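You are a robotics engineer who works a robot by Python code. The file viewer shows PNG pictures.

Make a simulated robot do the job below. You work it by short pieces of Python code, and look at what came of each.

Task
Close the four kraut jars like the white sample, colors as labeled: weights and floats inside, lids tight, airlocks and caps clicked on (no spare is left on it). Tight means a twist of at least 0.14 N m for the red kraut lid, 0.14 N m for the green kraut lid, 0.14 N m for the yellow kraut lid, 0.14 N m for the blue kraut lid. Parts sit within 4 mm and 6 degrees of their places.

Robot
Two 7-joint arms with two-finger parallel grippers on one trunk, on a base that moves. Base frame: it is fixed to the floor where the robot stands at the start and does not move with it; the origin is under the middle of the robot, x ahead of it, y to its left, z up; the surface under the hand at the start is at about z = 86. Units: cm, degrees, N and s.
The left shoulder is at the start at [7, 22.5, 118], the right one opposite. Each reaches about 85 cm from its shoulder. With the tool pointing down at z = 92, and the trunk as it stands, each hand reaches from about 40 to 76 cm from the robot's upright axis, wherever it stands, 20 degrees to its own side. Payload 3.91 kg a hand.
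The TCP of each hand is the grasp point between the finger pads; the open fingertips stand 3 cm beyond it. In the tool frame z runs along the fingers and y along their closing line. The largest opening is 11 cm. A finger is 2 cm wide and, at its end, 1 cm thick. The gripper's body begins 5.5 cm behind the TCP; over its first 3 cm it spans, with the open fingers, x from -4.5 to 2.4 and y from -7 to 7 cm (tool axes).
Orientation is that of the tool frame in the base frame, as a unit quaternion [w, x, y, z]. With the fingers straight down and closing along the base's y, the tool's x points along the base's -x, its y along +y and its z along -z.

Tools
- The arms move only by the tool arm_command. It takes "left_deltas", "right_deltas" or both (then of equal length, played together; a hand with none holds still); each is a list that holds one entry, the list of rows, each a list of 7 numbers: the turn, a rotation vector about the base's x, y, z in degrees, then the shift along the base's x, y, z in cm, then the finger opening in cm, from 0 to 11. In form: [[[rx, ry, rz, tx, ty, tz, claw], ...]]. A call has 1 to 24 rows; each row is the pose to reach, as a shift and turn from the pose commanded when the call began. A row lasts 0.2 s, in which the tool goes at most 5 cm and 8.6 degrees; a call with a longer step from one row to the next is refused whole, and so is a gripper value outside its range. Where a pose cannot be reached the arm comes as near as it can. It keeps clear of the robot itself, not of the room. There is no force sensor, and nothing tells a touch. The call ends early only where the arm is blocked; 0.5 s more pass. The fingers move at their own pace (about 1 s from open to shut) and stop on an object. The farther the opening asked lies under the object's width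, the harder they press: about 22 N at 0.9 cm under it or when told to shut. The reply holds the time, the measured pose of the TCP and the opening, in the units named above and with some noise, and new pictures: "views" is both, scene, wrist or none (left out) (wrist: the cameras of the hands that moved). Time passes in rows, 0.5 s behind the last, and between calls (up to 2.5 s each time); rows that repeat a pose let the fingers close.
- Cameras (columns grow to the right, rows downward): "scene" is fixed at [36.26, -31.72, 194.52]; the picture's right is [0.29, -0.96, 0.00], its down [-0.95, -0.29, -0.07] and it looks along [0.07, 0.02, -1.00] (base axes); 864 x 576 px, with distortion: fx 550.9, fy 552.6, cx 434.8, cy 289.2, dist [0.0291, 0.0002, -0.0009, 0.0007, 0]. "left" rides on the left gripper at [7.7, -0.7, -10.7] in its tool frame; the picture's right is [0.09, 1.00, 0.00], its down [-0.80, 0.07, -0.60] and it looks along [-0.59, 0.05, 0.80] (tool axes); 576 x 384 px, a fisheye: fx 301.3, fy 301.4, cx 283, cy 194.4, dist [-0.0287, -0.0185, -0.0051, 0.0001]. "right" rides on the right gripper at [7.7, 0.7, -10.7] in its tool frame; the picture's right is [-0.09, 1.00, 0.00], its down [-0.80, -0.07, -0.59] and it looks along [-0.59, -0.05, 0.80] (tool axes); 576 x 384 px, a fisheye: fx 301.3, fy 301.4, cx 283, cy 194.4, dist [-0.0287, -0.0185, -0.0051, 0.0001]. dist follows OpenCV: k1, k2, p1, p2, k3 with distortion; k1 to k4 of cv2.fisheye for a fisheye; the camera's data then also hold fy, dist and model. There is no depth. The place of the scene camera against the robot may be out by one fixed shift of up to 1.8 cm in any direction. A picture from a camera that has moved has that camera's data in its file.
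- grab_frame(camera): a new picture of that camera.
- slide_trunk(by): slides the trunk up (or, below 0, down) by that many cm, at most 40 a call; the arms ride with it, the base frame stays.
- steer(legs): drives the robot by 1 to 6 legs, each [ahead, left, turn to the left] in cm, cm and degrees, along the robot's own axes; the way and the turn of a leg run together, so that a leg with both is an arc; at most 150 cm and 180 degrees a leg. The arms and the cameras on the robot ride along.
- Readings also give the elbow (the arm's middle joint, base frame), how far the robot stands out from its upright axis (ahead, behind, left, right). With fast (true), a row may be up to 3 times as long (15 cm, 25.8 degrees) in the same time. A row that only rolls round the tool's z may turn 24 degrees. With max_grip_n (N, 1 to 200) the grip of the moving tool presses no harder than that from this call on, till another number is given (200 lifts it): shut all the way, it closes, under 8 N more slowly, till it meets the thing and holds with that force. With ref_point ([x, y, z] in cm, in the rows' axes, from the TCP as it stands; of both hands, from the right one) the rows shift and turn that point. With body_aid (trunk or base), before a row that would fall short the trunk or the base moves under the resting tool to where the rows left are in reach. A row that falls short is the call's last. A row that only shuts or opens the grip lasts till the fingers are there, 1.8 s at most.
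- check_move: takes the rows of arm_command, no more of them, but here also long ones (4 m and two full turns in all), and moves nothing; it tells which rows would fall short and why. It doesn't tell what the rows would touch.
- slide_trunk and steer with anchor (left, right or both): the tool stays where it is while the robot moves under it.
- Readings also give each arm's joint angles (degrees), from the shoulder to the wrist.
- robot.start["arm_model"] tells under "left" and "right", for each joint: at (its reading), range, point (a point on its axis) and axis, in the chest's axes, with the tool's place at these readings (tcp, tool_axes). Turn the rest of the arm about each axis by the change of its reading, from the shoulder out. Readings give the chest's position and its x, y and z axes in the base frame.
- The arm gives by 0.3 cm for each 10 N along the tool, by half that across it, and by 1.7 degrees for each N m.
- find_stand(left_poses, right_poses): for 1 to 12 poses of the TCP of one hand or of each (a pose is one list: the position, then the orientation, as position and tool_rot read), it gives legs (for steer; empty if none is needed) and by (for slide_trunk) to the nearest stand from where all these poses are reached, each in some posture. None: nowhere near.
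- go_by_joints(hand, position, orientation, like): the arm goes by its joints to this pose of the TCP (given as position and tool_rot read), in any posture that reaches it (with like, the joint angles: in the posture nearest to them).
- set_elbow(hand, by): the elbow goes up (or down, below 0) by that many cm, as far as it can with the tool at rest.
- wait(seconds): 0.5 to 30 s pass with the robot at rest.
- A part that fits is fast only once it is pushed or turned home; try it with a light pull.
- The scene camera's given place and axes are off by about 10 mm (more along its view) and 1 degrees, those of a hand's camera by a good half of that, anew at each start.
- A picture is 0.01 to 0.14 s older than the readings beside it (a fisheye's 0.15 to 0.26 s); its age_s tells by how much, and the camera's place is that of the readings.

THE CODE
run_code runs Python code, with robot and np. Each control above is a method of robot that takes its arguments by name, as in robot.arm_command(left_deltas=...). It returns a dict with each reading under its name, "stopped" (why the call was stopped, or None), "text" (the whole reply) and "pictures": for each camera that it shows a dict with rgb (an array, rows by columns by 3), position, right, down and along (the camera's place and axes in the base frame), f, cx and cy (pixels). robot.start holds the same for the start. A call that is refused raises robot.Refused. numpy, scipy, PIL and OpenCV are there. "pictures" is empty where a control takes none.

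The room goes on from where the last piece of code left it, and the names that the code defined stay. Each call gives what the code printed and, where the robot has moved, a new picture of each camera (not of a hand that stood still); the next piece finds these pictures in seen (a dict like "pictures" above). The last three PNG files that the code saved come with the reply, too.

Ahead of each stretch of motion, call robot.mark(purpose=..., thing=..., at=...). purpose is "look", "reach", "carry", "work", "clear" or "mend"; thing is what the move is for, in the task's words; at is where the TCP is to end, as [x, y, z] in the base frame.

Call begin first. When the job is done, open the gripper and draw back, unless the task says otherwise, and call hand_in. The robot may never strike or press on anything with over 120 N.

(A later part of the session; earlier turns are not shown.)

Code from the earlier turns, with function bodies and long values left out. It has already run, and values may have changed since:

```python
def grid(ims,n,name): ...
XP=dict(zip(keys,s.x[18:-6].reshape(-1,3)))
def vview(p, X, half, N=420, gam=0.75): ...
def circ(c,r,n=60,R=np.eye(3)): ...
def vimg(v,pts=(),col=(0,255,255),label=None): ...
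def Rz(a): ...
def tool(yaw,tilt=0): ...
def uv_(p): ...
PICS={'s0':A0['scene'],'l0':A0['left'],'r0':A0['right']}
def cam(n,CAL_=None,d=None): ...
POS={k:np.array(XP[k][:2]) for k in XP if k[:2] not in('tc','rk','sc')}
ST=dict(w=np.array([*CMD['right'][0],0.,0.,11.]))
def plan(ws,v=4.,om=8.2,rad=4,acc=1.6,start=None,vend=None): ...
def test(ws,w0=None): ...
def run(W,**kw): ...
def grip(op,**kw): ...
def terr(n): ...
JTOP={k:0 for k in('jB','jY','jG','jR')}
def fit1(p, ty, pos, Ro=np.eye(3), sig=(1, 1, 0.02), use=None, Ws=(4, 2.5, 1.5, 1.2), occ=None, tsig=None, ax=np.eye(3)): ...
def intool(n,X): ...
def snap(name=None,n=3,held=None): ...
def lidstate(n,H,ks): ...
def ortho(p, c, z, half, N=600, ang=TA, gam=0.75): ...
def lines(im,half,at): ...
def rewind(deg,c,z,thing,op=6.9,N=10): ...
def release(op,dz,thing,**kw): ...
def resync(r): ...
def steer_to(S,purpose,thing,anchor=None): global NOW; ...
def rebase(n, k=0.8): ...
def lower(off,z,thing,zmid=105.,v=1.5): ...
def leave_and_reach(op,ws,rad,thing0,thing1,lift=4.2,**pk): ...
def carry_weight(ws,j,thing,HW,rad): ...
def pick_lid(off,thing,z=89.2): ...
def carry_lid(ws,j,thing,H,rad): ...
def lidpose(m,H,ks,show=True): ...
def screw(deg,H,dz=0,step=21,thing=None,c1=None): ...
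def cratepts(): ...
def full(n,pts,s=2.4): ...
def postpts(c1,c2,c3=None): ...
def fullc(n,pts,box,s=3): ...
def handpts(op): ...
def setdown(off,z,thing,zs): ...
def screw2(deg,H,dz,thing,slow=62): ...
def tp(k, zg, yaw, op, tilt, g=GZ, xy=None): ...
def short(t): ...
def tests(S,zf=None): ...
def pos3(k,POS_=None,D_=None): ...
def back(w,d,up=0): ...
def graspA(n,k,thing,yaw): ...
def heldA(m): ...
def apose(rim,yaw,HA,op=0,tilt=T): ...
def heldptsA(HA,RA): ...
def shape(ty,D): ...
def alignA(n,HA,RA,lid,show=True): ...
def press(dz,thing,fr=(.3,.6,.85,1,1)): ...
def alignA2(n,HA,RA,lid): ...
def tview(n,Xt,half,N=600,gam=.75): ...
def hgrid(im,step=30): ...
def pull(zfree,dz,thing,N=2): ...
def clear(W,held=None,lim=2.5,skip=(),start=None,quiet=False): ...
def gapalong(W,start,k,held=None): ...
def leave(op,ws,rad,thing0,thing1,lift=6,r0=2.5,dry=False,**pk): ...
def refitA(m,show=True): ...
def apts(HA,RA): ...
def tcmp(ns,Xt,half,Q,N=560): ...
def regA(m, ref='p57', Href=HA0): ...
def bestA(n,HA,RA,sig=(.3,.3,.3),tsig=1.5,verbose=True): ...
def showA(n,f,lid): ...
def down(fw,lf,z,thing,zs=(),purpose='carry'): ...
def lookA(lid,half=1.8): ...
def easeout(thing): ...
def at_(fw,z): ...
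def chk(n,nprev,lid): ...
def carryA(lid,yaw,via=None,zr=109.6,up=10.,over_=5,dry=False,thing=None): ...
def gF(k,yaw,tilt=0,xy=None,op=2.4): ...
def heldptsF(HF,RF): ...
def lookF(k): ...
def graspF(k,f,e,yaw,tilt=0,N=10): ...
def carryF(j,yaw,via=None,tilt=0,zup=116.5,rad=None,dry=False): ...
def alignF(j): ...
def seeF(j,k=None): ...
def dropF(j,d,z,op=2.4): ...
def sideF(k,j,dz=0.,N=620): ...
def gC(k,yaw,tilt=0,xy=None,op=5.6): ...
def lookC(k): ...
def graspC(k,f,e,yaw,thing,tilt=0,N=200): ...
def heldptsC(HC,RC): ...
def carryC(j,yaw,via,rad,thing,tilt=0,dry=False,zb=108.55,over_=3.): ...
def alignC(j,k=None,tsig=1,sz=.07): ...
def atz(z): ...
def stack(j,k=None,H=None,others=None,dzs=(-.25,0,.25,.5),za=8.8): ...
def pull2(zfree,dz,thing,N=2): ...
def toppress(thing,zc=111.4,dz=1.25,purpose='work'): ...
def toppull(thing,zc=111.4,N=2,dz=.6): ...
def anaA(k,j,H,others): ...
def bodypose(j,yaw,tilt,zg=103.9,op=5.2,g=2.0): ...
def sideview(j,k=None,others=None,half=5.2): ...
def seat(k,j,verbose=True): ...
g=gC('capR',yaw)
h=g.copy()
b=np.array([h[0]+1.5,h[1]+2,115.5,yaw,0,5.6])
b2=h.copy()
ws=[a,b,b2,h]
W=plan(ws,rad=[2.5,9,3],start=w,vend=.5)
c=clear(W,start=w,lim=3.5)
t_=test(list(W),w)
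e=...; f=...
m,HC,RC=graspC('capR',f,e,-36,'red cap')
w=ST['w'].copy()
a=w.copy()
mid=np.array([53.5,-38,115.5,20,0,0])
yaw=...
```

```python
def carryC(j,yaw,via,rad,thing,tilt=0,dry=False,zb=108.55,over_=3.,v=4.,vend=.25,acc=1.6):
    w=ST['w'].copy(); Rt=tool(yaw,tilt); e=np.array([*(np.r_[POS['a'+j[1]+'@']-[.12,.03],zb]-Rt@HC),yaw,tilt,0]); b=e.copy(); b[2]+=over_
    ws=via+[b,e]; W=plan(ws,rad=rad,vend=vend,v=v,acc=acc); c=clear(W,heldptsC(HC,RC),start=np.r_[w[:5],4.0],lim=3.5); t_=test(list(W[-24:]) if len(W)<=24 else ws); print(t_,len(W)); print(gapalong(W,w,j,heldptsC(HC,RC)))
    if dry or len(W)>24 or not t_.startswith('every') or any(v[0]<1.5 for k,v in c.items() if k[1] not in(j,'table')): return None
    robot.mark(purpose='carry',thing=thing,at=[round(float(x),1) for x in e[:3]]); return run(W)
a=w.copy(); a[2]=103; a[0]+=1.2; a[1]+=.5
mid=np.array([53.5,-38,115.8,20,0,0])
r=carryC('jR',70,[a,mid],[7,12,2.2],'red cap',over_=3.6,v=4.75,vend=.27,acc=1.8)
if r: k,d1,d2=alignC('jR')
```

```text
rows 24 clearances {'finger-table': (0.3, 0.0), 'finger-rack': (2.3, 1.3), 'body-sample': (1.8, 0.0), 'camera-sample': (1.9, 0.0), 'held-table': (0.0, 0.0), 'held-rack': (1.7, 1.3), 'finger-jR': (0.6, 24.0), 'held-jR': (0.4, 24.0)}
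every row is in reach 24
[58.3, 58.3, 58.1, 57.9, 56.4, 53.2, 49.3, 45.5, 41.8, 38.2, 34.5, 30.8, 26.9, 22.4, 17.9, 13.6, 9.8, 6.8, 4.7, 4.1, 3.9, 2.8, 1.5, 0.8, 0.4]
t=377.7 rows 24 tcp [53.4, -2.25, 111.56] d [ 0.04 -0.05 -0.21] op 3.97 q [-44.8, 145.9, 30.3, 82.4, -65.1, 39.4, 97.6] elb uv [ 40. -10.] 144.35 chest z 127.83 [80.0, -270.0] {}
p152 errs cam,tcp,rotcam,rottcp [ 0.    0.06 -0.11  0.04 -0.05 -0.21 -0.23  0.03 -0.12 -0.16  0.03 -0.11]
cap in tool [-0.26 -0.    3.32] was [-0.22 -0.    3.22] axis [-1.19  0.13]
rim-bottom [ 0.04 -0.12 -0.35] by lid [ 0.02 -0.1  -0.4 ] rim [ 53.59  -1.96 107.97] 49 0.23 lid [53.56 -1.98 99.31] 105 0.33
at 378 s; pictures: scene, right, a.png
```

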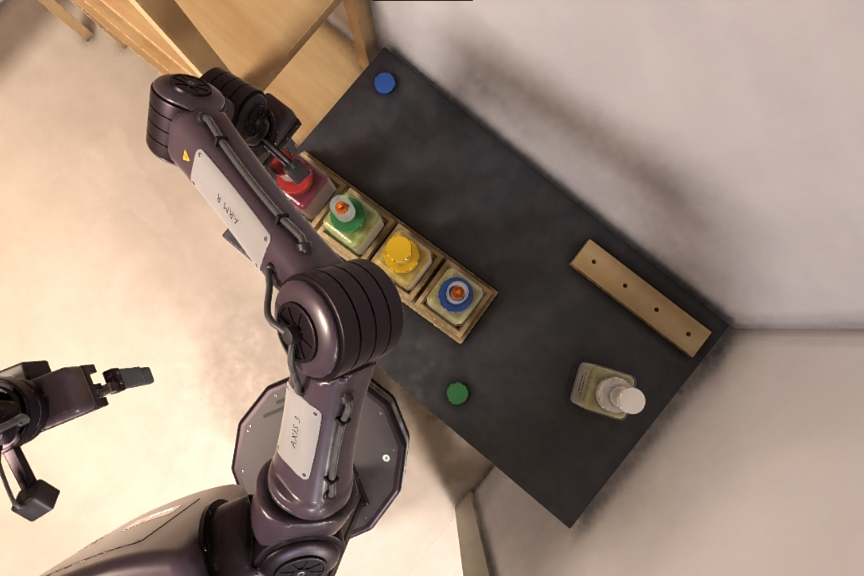

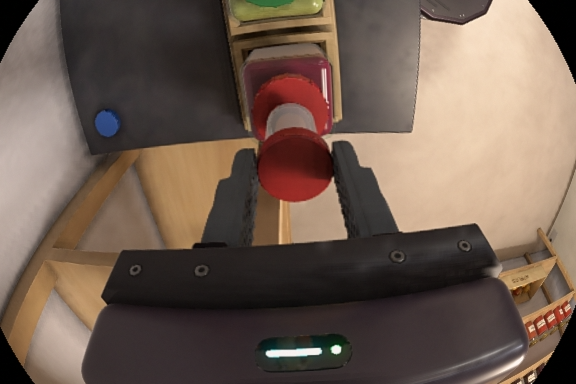

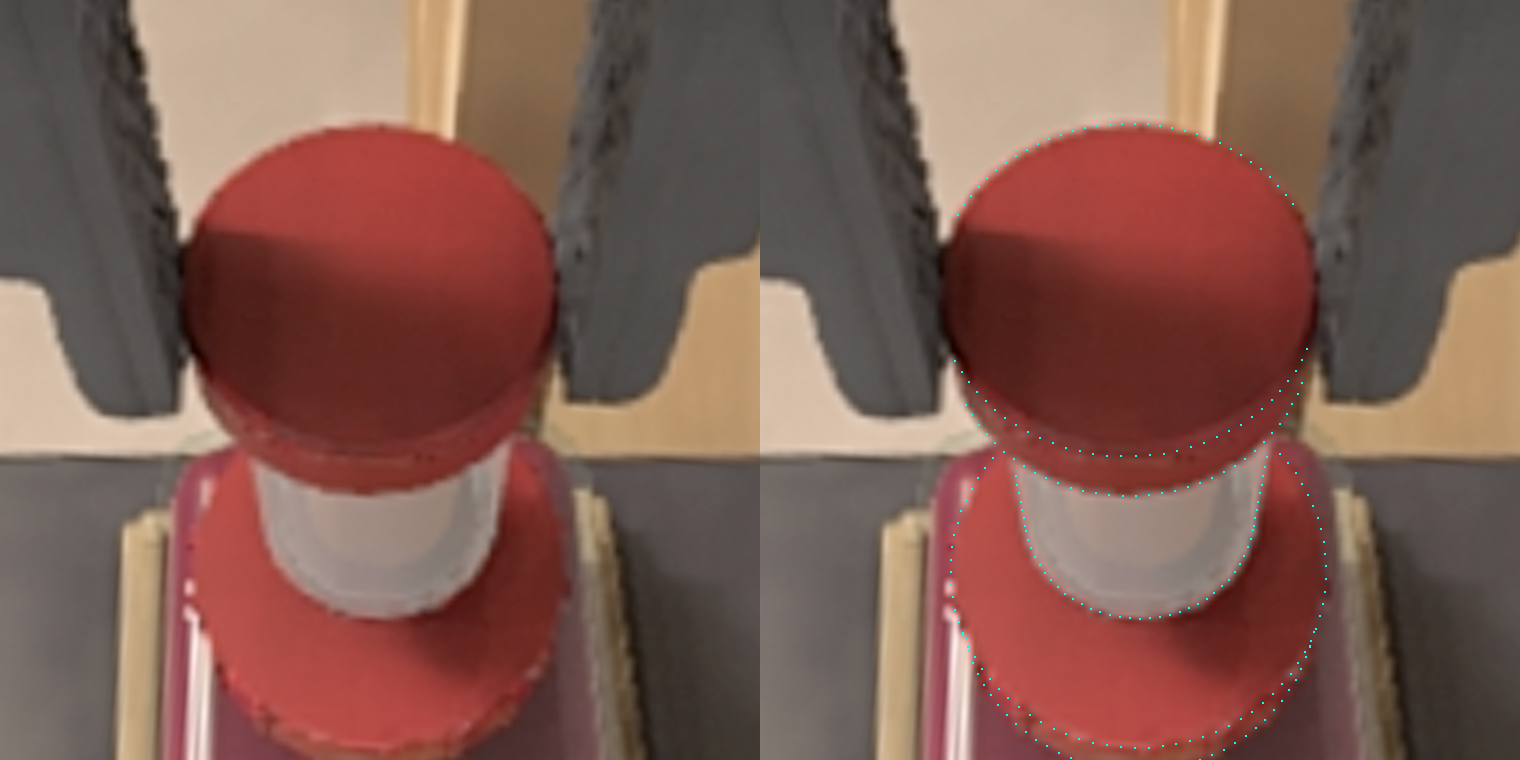

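```python
down(.05,-.11,110.7,'red cap',zs=[111.55,111.25,110.95])
k,d1,d2=alignC('jR')
```

```text
t=378.8 rows 4 tcp [53.5, -2.14, 110.61] d [ 0.02  0.05 -0.09] op 3.97 q [-46.0, 145.7, 30.4, 82.4, -64.1, 38.6, 98.0] elb uv [ 41. -10.] 144.0 chest z 127.84 [80.0, -270.0] {}
p153 errs cam,tcp,rotcam,rottcp [-0.02  0.05  0.14  0.02  0.05 -0.09 -0.17  0.02 -0.14 -0.16  0.03 -0.11]
cap in tool [-0.25 -0.    3.3 ] was [-0.22 -0.    3.22] axis [-0.68  0.14]
rim-bottom [-0.03  0.02  0.63] by lid [-0.06  0.03  0.59] rim [ 53.53  -1.95 108.05] 46 0.25 lid [53.52 -1.97 99.39] 106 0.3
at 379 s; pictures: scene, right, a.png
```

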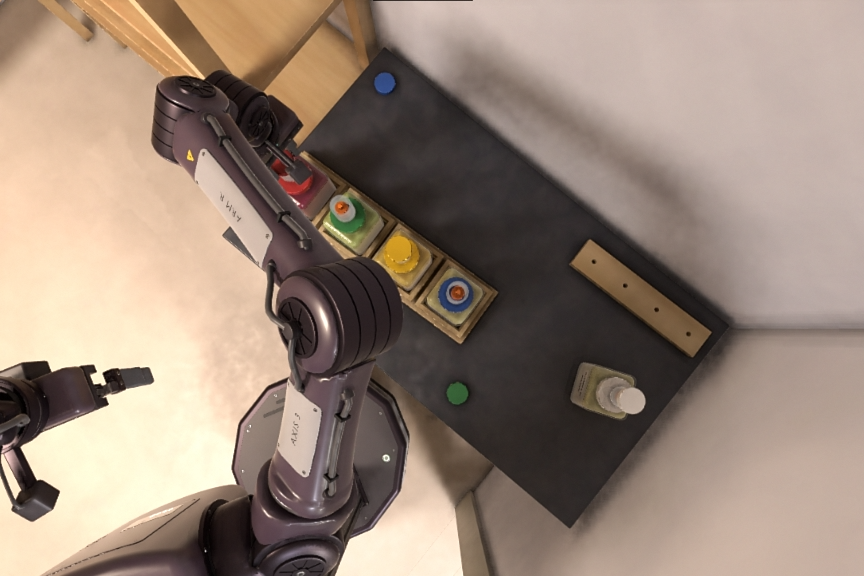

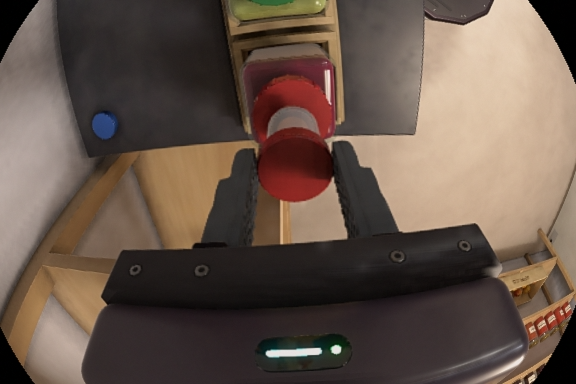

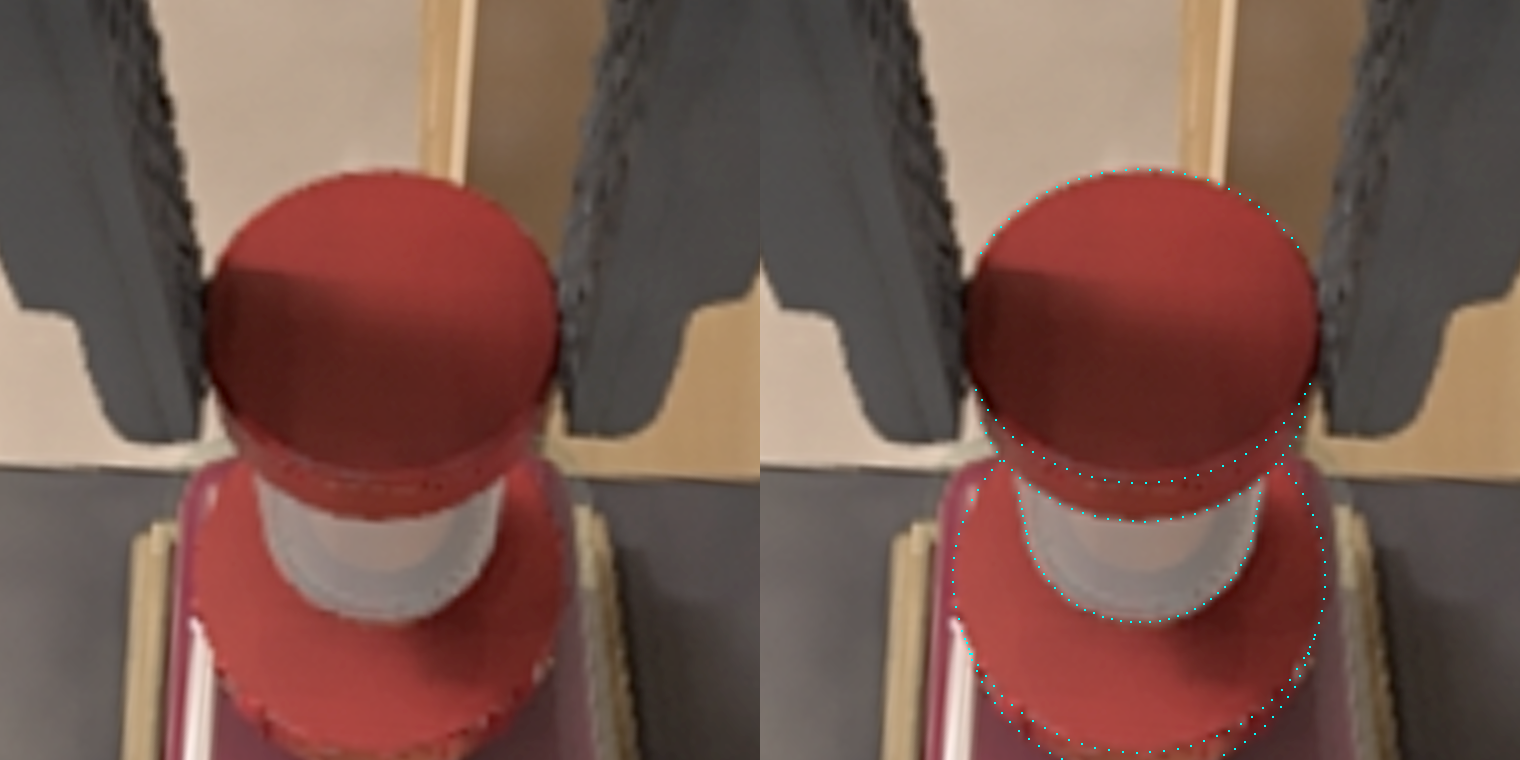

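```python
down(-.02,0,109.62,'red cap',zs=[110.4,110.1,109.85,109.68,109.62],purpose='work')
kp,Hp=stack('jR'); grid([PICS[kp]['im'],PICS[kp]['im2']],2,'a.png')
```

```text
t=380.1 rows 6 tcp [53.47, -2.03, 110.27] d [-0.    0.18  0.65] op 3.96 q [-46.4, 145.5, 30.5, 82.3, -63.5, 38.0, 98.3] elb uv [41. -9.] 143.87 chest z 127.77 [80.0, -270.0] {}
p154 errs cam,tcp,rotcam,rottcp [ 0.14  0.11  0.88 -0.    0.18  0.65  0.13 -0.38 -0.16  0.2  -0.28 -0.04]
[([-0.15, 2.99], 0.18), ([-0.28, 3.35], 0.17), ([-0.28, 3.36], 0.17), ([-0.22, 3.51], 0.29)]
p154 cap in tool [-0.28  0.    3.35] cap bottom-lid [0.25 0.01 7.68] rim-lid 8.88 meds [0.17 0.21 0.33] lid [53.56 -2.06 99.21]
at 380 s; pictures: scene, a.png
```

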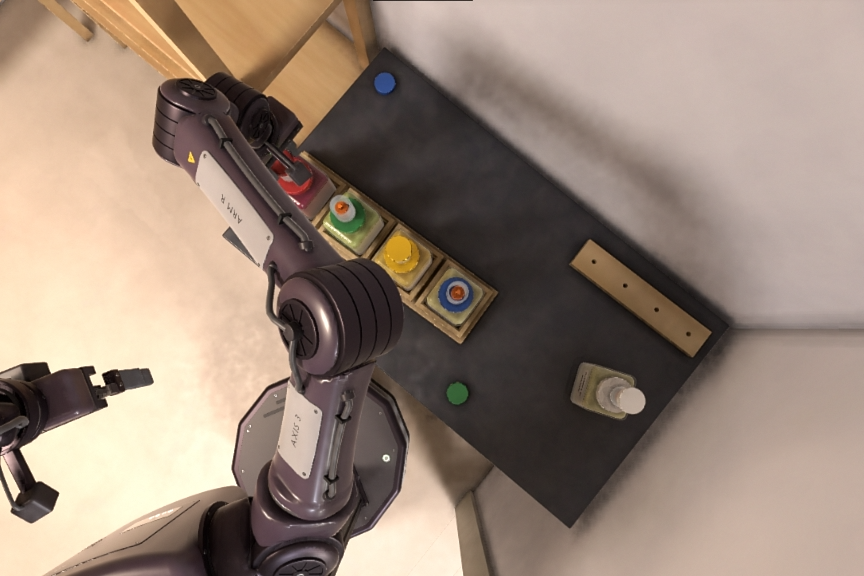

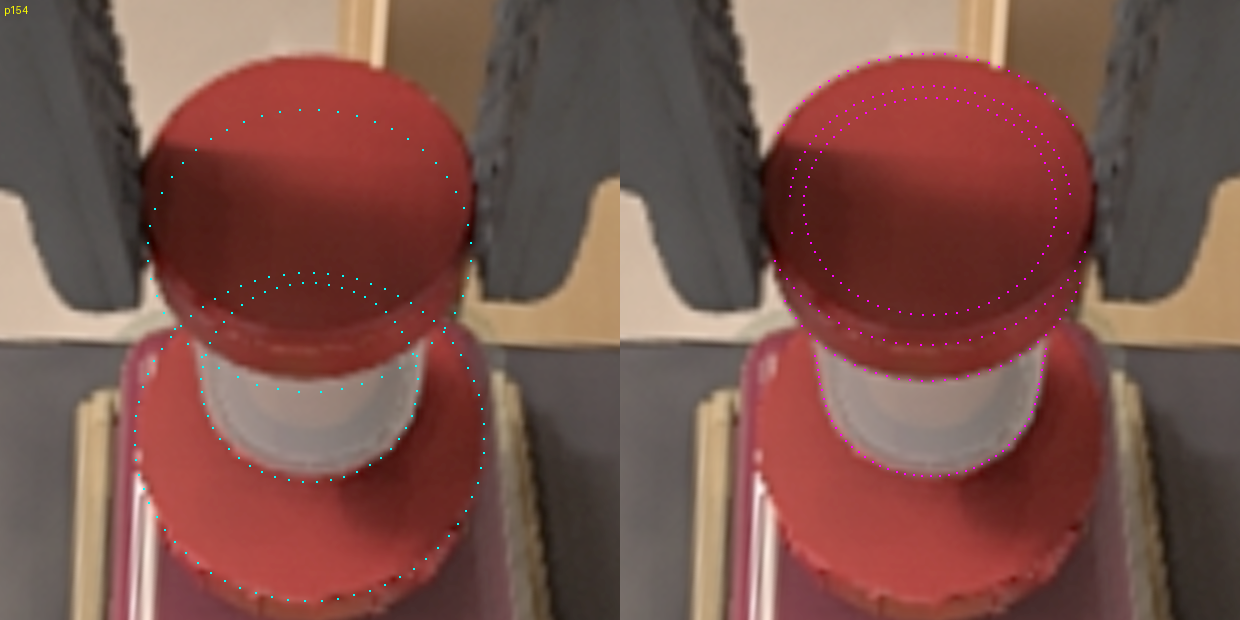

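```python
w=ST['w'].copy()
robot.mark(purpose='work',thing='red cap',at=[round(float(x),1) for x in atz(110.9)[:3]])
run([atz(110.05),atz(110.3)]); run([atz(110.3)],max_grip_n=1)
ka=snap()
run([atz(z) for z in(110.38,110.5,110.65,110.8,110.9)])
kb=snap()
def pair(ks,j,half=4.3,zc=6):
    ims=[]
    for k in ks:
        p=cam(k); c=pos3('lid'+j[1]+'@')
        fl=fit1(p,'lid',c,sig=(.2,.2,.05),occ=[(c+[0,0,7.88],np.eye(3),[(2.2,-.1,1.5)]),(c+[0,0,8.62],np.eye(3),[(1.8,-5.5,0.1)])],Ws=(3,2,1.2)); c=fl['pos']
        Q=np.vstack([circ(c+[0,0,8.62-5.05],1.68,50),circ(c+[0,0,1.51],2.96,70),circ(c+[0,0,7.88],2.03,50),circ(c+[0,0,8.95],2.03,50)])
        ims.append(vimg(vview(p,c+[0,0,zc],half,620),[Q],label=k)); print(k,c,intool(k,c))
    grid(ims,len(ims),'a.png')
pair([kp,ka,kb],'jR')
```

```text
t=380.7 rows 2 tcp [53.52, -2.02, 110.29] d [ 0.05  0.19 -0.01] op 3.97 q [-46.3, 145.6, 30.4, 82.3, -63.8, 38.4, 98.1] elb uv [41. -9.] 143.96 chest z 127.65 [80.0, -270.0] {}
t=381.7 rows 1 tcp [53.57, -2.11, 110.29] d [ 0.1   0.1  -0.01] op 4.04 q [-46.5, 145.9, 30.3, 82.1, -63.9, 38.5, 98.0] elb uv [40. -9.] 143.81 chest z 127.66 [80.0, -270.0] {}
p155 errs cam,tcp,rotcam,rottcp [ 0.07  0.08  0.12  0.1   0.1  -0.01 -0.42  0.01 -0.02 -0.41 -0.01  0.05]
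t=383.0 rows 5 tcp [53.53, -2.17, 110.82] d [ 0.06  0.04 -0.08] op 4.02 q [-45.8, 146.0, 30.2, 82.3, -64.4, 38.9, 97.8] elb uv [41. -9.] 144.13 chest z 127.7 [80.0, -270.0] {}
p156 errs cam,tcp,rotcam,rottcp [-0.05  0.03  0.05  0.06  0.04 -0.08 -0.44  0.05  0.02 -0.41 -0.01 -0.04]
p154 [53.54 -2.09 99.36] [ 0.03  0.03 10.87]
p155 [53.56 -2.03 99.38] [-0.17  0.04 10.96]
p156 [53.61 -1.99 99.41] [-0.3  -0.04 11.47]
at 383 s; pictures: scene, right, a.png
```

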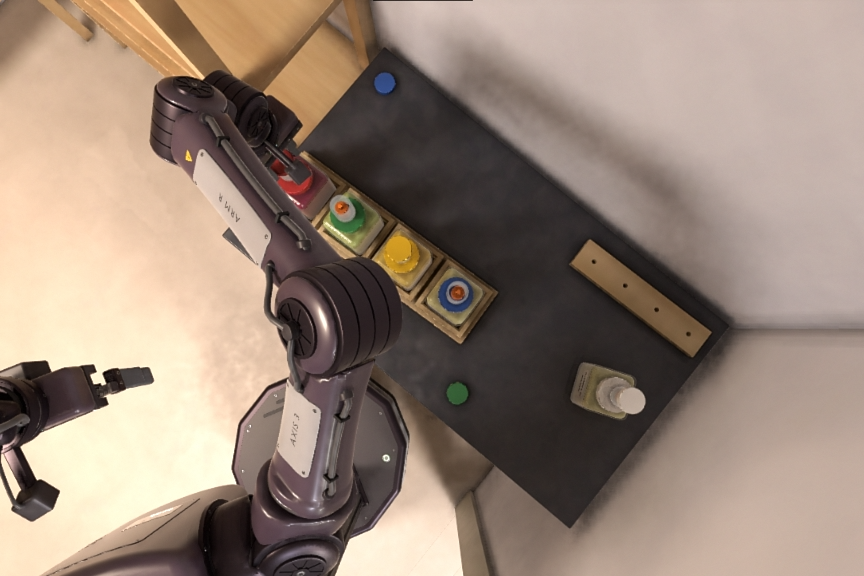

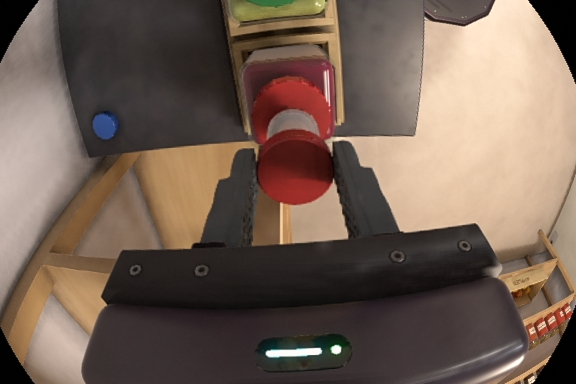

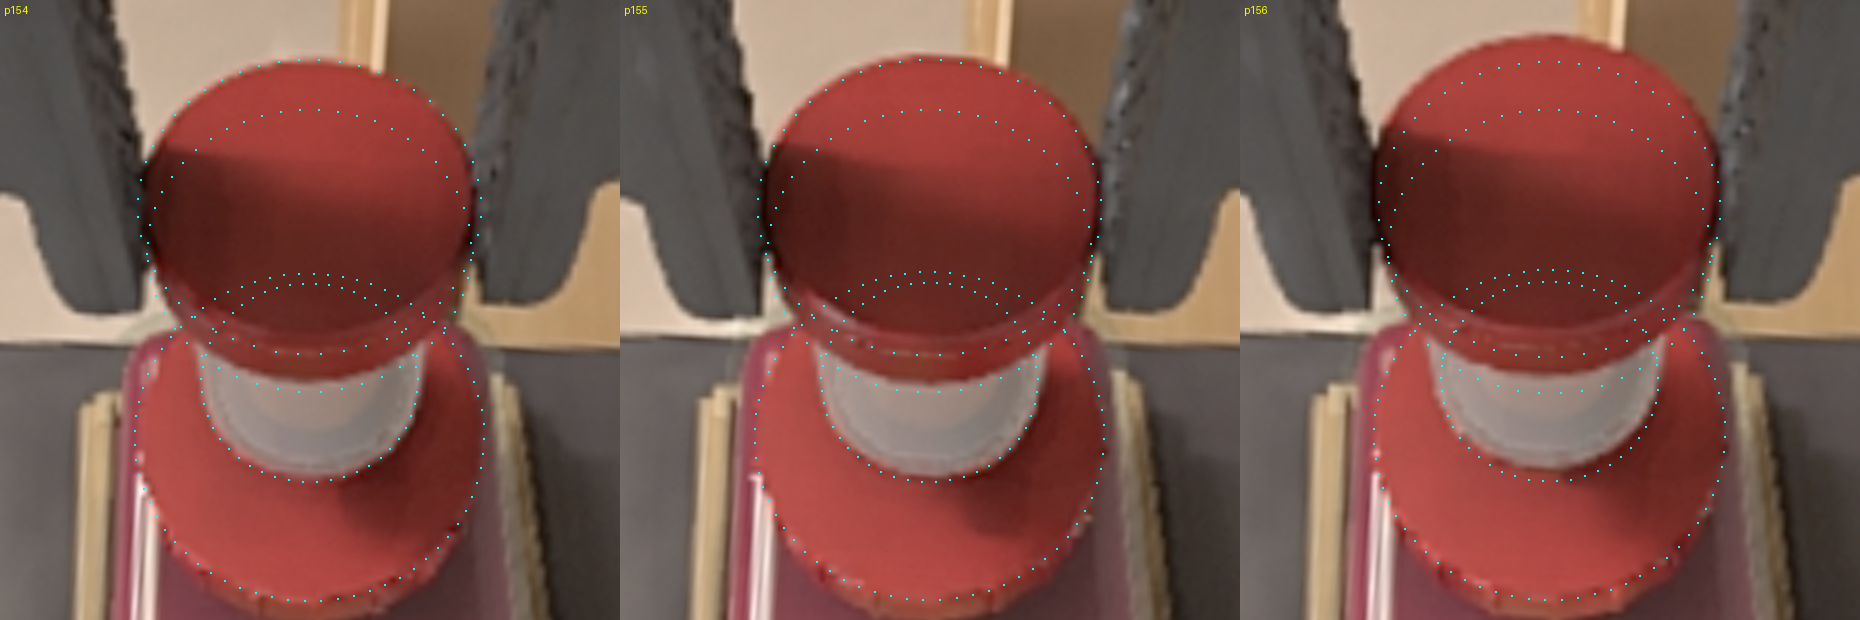

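```python
JTOP['jR']=3
def swing(j,w0,yaw1,op=6.3,n=6,off=(-.1,-.05)):
    # from the cap grip (tilt 0) round the stack to the body grip (tilt 42)
    ws=[]; w0=w0.copy(); w0[5]=op
    b=bodypose(j,yaw1,42,op=op); b[:2]+=off
    p0=w0[:3]+tool(w0[3],w0[4])@[0,0,2.]; p1=b[:3]+tool(b[3],b[4])@[0,0,2.]
    for s in np.linspace(0,1,n+1)[1:]:
        sy=min(1,s*1.25); st=s
        yaw=w0[3]+(yaw1-w0[3])*sy; tl=42*st; p=p0+(p1-p0)*[s,s,s**1.6]
        ws.append(np.array([*(p-tool(yaw,tl)@[0,0,2.]),yaw,tl,op]))
    return w0,ws
w=ST['w'].copy(); w[2]=110.38
for y1 in(5,12,20,28):
    w0,ws=swing('jR',w,y1); W=plan(ws,rad=1,start=w0,vend=.6); print(y1); clear(W,start=w0,lim=3.5); print(test(list(W),w0))
print(np.round(W,2)); print(bodypose('jY',12,42))
```

```text
5
rows 13 clearances {'finger-jR': (1.0, 9.0), 'body-jG': (3.3, 13.0), 'body-jR': (3.0, 12.7)}
right hand would fall short: row 11, 12, 13 (row 11: joint 1, 7 at its end (1 is at the shoulder); short by 0.5 cm and 3.0 degrees; another posture of the arm reaches the last pose; with body_aid the robot looks for a place from which the rows are in reach)
12
rows 13 clearances {'finger-jR': (1.0, 0.0), 'body-jG': (2.5, 13.0), 'body-jR': (3.0, 12.7), 'finger-jG': (3.4, 12.7)}
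every row is in reach
20
rows 12 clearances {'finger-jR': (1.0, 0.0), 'body-jG': (1.5, 11.0), 'finger-jG': (2.7, 12.0), 'body-jR': (3.0, 11.7)}
every row is in reach
28
rows 11 clearances {'finger-jR': (1.0, 0.0), 'body-jG': (0.9, 11.0), 'finger-jG': (2.4, 11.0), 'body-jR': (3.0, 10.7)}
every row is in reach
[[ 53.45  -2.24 110.34  68.6    1.12   6.3 ]
 [ 53.4   -2.32 110.22  64.8    4.16   6.3 ]
 [ 53.3   -2.43 109.96  58.9    8.88   6.3 ]
 [ 53.18  -2.53 109.55  52.69  13.84   6.3 ]
 [ 53.02  -2.59 109.01  46.49  18.81   6.3 ]
 [ 52.85  -2.62 108.39  40.28  23.77   6.3 ]
 [ 52.66  -2.62 107.67  34.19  28.82   6.3 ]
 [ 52.5   -2.6  106.91  29.48  33.52   6.3 ]
 [ 52.37  -2.61 106.14  28.    37.92   6.3 ]
 [ 52.3   -2.64 105.59  28.    40.88   6.3 ]
 [ 52.27  -2.65 105.39  28.    42.     6.3 ]]
[ 44.77 -24.01 105.39  12.    42.     5.2 ]
at 383 s; pictures: scene
```

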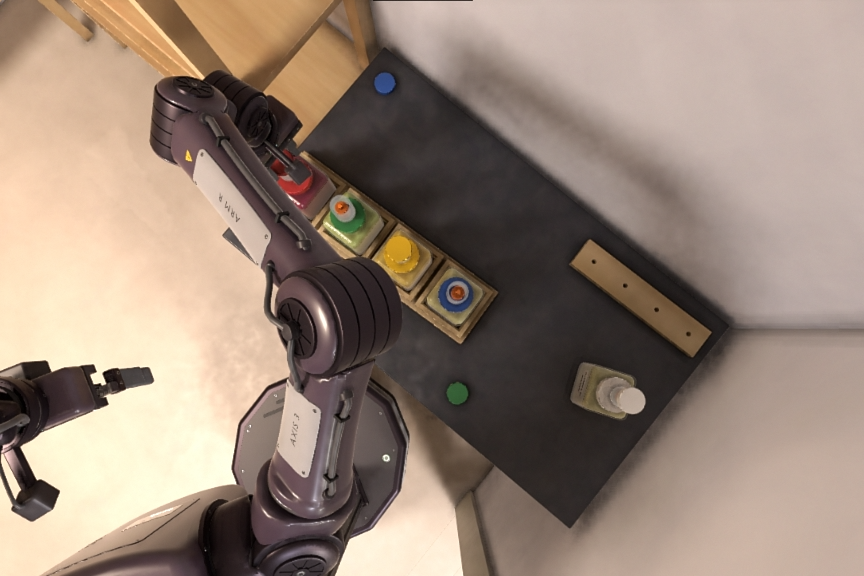

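```python
w=ST['w'].copy(); lo=atz(110.38)
w0,ws=swing('jR',lo,16); W=plan(ws,rad=1,start=w0,vend=.6); c=clear(W,start=w0,lim=3.5); t_=test(list(W),w0); print(t_)
if t_.startswith('every'):
    robot.mark(purpose='mend',thing='red airlock',at=[round(float(x),1) for x in W[-1,:3]])
    run([atz(110.65),atz(110.45),lo,w0]+list(W),max_grip_n=200)
    k0,d0=sideview('jR'); seat(k0,'jR'); grid([PICS[k0]['im'],PICS[k0]['im2']],2,'b.png')
```

```text
rows 12 clearances {'finger-jR': (1.0, 0.0), 'body-jG': (2.0, 11.7), 'finger-jG': (3.1, 12.0), 'body-jR': (3.0, 11.7)}
every row is in reach
t=386.9 rows 16 tcp [52.2, -2.3, 105.11] d [ 0.03  0.09 -0.28] op 6.28 q [-48.2, 126.3, 35.0, 116.8, -54.1, -28.2, 167.5] elb uv [ 45. -17.] 138.66 chest z 127.75 [10.0, -350.0] {}
p157 errs cam,tcp,rotcam,rottcp [-0.01  0.08 -0.28  0.03  0.09 -0.28  0.08  0.67 -0.34  0.05  0.64 -0.31]
p157 cmd z 105.39 hand-lid (fwd,left,up) [-1.47  0.07  5.91] lid [53.61 -1.98 99.25] 151 0.42
p157 jR el 26 dist 16.5 dark 0.721 h 0.752
at 387 s; pictures: scene, right, b.png
```

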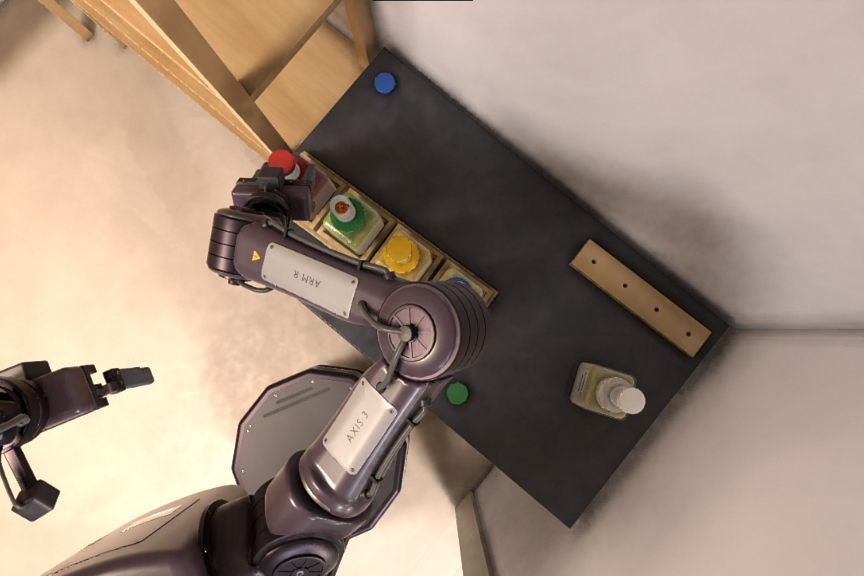

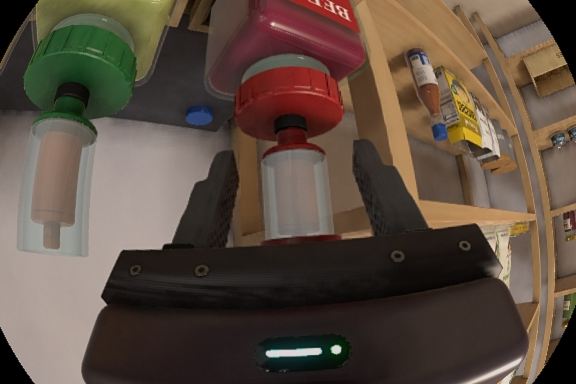

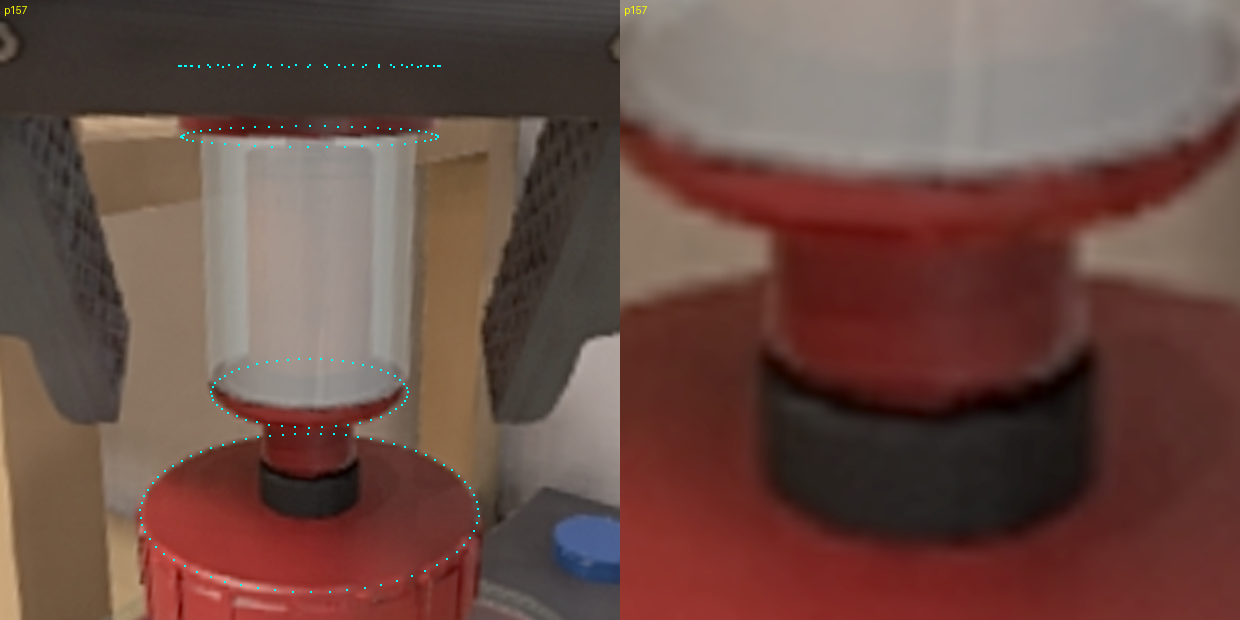

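```python
seat(k0,'jG')
w=ST['w'].copy(); w[:2]+=(Rz(16)@[0,-.05,0])[:2]; w[5]=0
robot.mark(purpose='mend',thing='red airlock',at=[round(float(x),1) for x in atz(106.7)[:3]])
run([w],max_grip_n=200)
k0,d0=sideview('jR'); seat(k0,'jR')
run([atz(z) for z in(105.6,106.2,107.0,107.6,107.85,107.6,107.1,106.75,106.7)])
k1,d1=sideview('jR')
grid([PICS[k0]['im'],PICS[k0]['im2'],PICS[k1]['im'],PICS[k1]['im2']],2,'b.png')
```

```text
p157 jG el 29 dist 14.6 dark 0.674 h 0.716
t=387.9 rows 1 tcp [52.22, -2.32, 105.16] d [ 0.04  0.12 -0.23] op 3.31 q [-48.1, 126.3, 35.0, 117.0, -54.1, -28.6, 167.5] elb uv [ 45. -17.] 138.66 chest z 127.75 [10.0, -350.0] {}
p158 errs cam,tcp,rotcam,rottcp [-0.03  0.14 -0.13  0.04  0.12 -0.23  0.03  0.31 -0.25  0.06  0.23 -0.2 ]
p158 cmd z 105.39 hand-lid (fwd,left,up) [-1.53 -0.03  5.87] lid [53.65 -1.88 99.38] 150 0.35
p158 jR el 25 dist 16.5 dark 0.745 h 0.776
t=390.0 rows 9 tcp [52.2, -2.51, 106.55] d [ 0.02 -0.07 -0.15] op 3.31 q [-46.2, 126.0, 35.5, 117.2, -55.9, -27.0, 167.7] elb uv [ 45. -17.] 139.23 chest z 127.75 [10.0, -350.0] {}
p159 errs cam,tcp,rotcam,rottcp [ 0.1   0.1   0.01  0.02 -0.07 -0.15  0.01  0.33 -0.29  0.01  0.12 -0.35]
p159 cmd z 106.7 hand-lid (fwd,left,up) [-1.46 -0.07  7.26] lid [53.62 -1.95 99.38] 146 0.25
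at 390 s; pictures: scene, right, b.png
```

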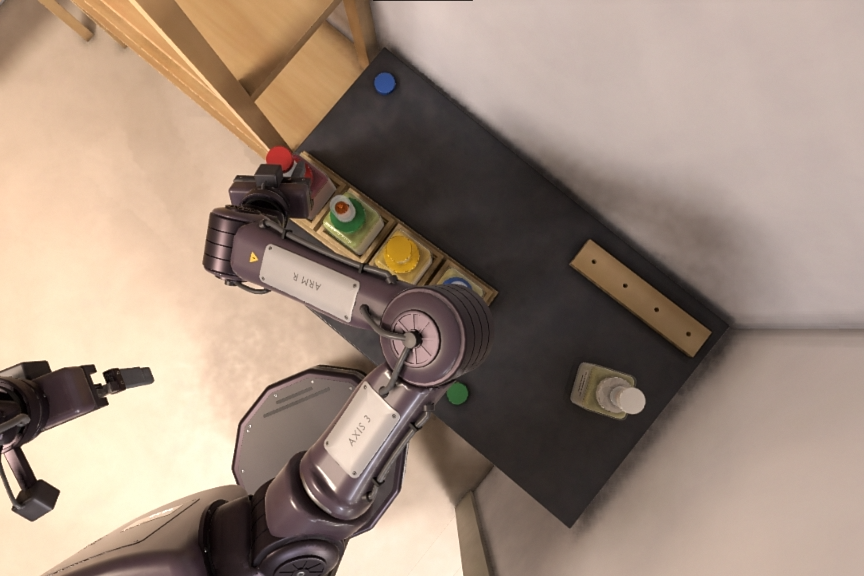

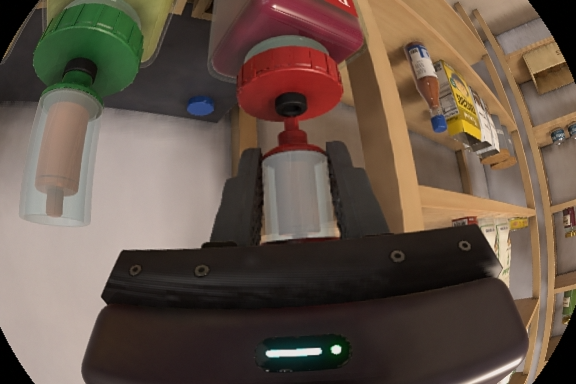

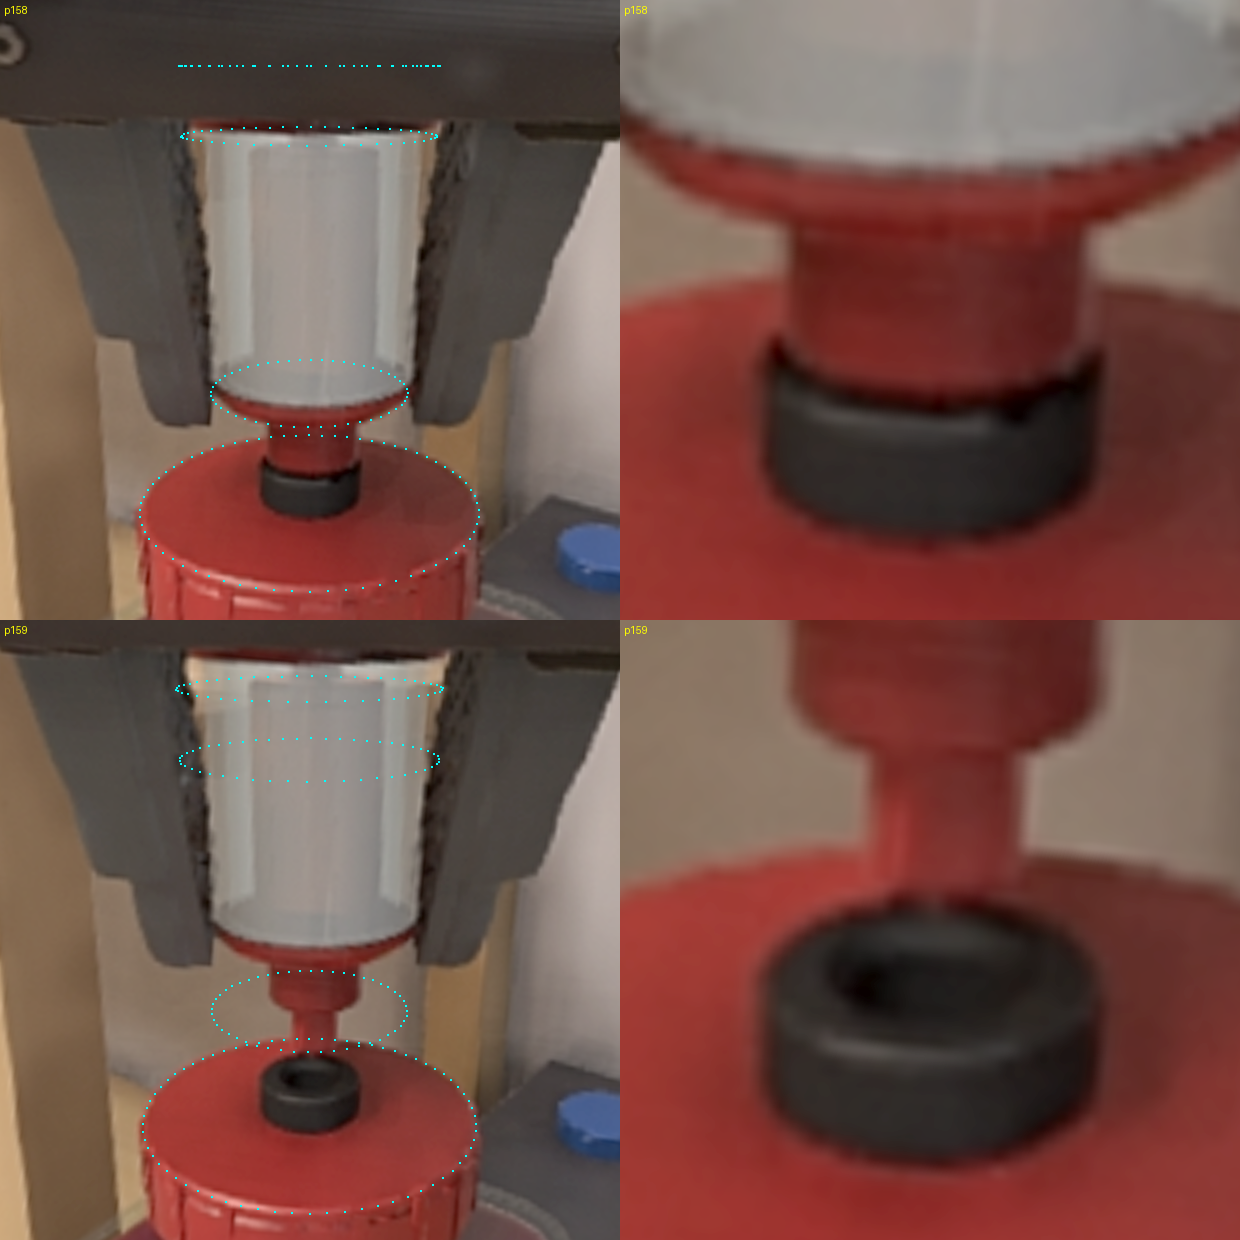

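```python
down(-.05,.07,104.5,'red airlock',zs=[106.5,106.2,105.85,105.55,105.25,104.95,104.7,104.55,104.5],purpose='work')
k1,d1=sideview('jR'); seat(k1,'jR')
grid([PICS[k1]['im'],PICS[k1]['im2']],2,'b.png')
```

```text
t=392.1 rows 10 tcp [52.31, -2.3, 105.02] d [0.19 0.08 0.52] op 3.31 q [-48.8, 126.8, 34.8, 116.7, -53.6, -29.7, 167.9] elb uv [ 45. -16.] 138.89 chest z 127.71 [10.0, -350.0] {}
p160 errs cam,tcp,rotcam,rottcp [ 0.09  0.17  0.69  0.19  0.08  0.52  0.25 -0.51 -0.43  0.15 -0.59 -0.46]
p160 cmd z 104.5 hand-lid (fwd,left,up) [-1.5   0.01  5.72] lid [53.68 -1.88 99.27] 158 0.33
p160 jR el 24 dist 16.4 dark 0.678 h 0.698
at 392 s; pictures: scene, right, b.png
```

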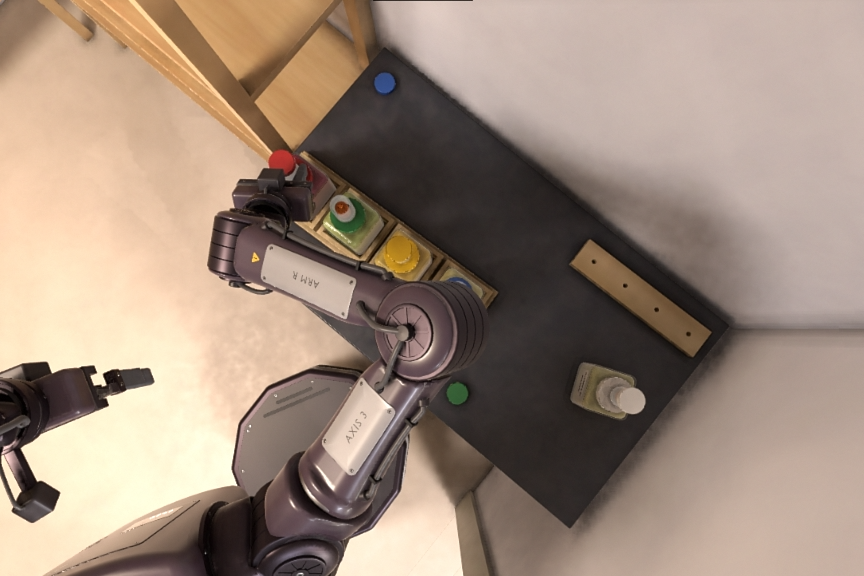

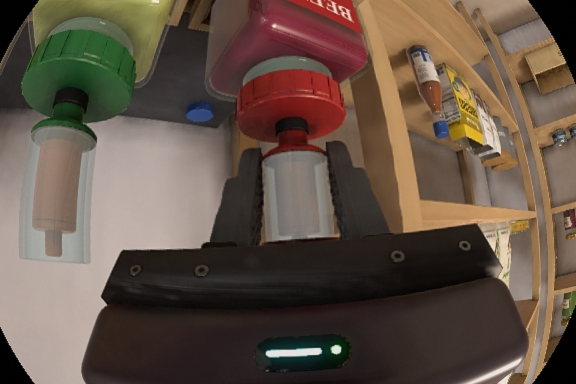

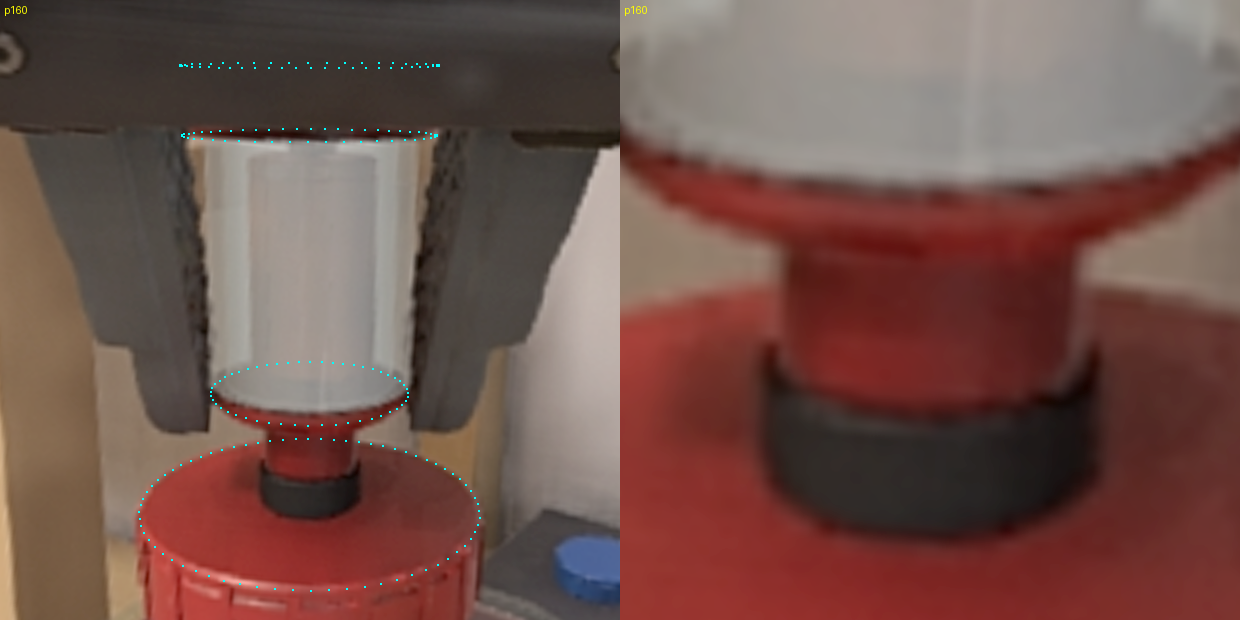

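```python
pull2(105.17,.6,'red airlock',N=1.5)
k1,d1=sideview('jR'); seat(k1,'jR'); seat(k1,'jG')
grid([PICS[k1]['im'],PICS[k1]['im2']],2,'b.png')
```

```text
t=392.7 rows 2 tcp [52.34, -2.29, 105.03] d [ 0.22  0.09 -0.14] op 3.31 q [-48.4, 126.7, 34.9, 116.9, -54.0, -29.2, 168.0] elb uv [ 45. -16.] 138.69 chest z 127.75 [10.0, -350.0] {}
t=393.5 rows 1 tcp [52.31, -2.3, 105.0] d [ 0.19  0.08 -0.17] op 3.37 q [-48.3, 126.6, 34.8, 116.9, -53.8, -28.9, 167.4] elb uv [ 45. -16.] 138.78 chest z 127.77 [10.0, -350.0] {}
t=395.1 rows 5 tcp [52.08, -2.37, 105.64] d [-0.04  0.01 -0.13] op 3.38 q [-47.5, 126.5, 35.2, 117.0, -54.8, -27.8, 167.6] elb uv [ 45. -17.] 139.1 chest z 127.78 [10.0, -350.0] {}
p161 errs cam,tcp,rotcam,rottcp [ 0.03  0.15 -0.14 -0.04  0.01 -0.13 -0.34  0.5  -0.08 -0.27  0.44 -0.07]
p161 cmd z 105.77 hand-lid (fwd,left,up) [-1.59  0.01  6.25] lid [53.64 -1.89 99.41] 148 0.28
p161 jR el 26 dist 16.8 dark 0.665 h 0.694
p161 jG el 30 dist 14.8 dark 0.674 h 0.722
at 395 s; pictures: scene, right, b.png
```

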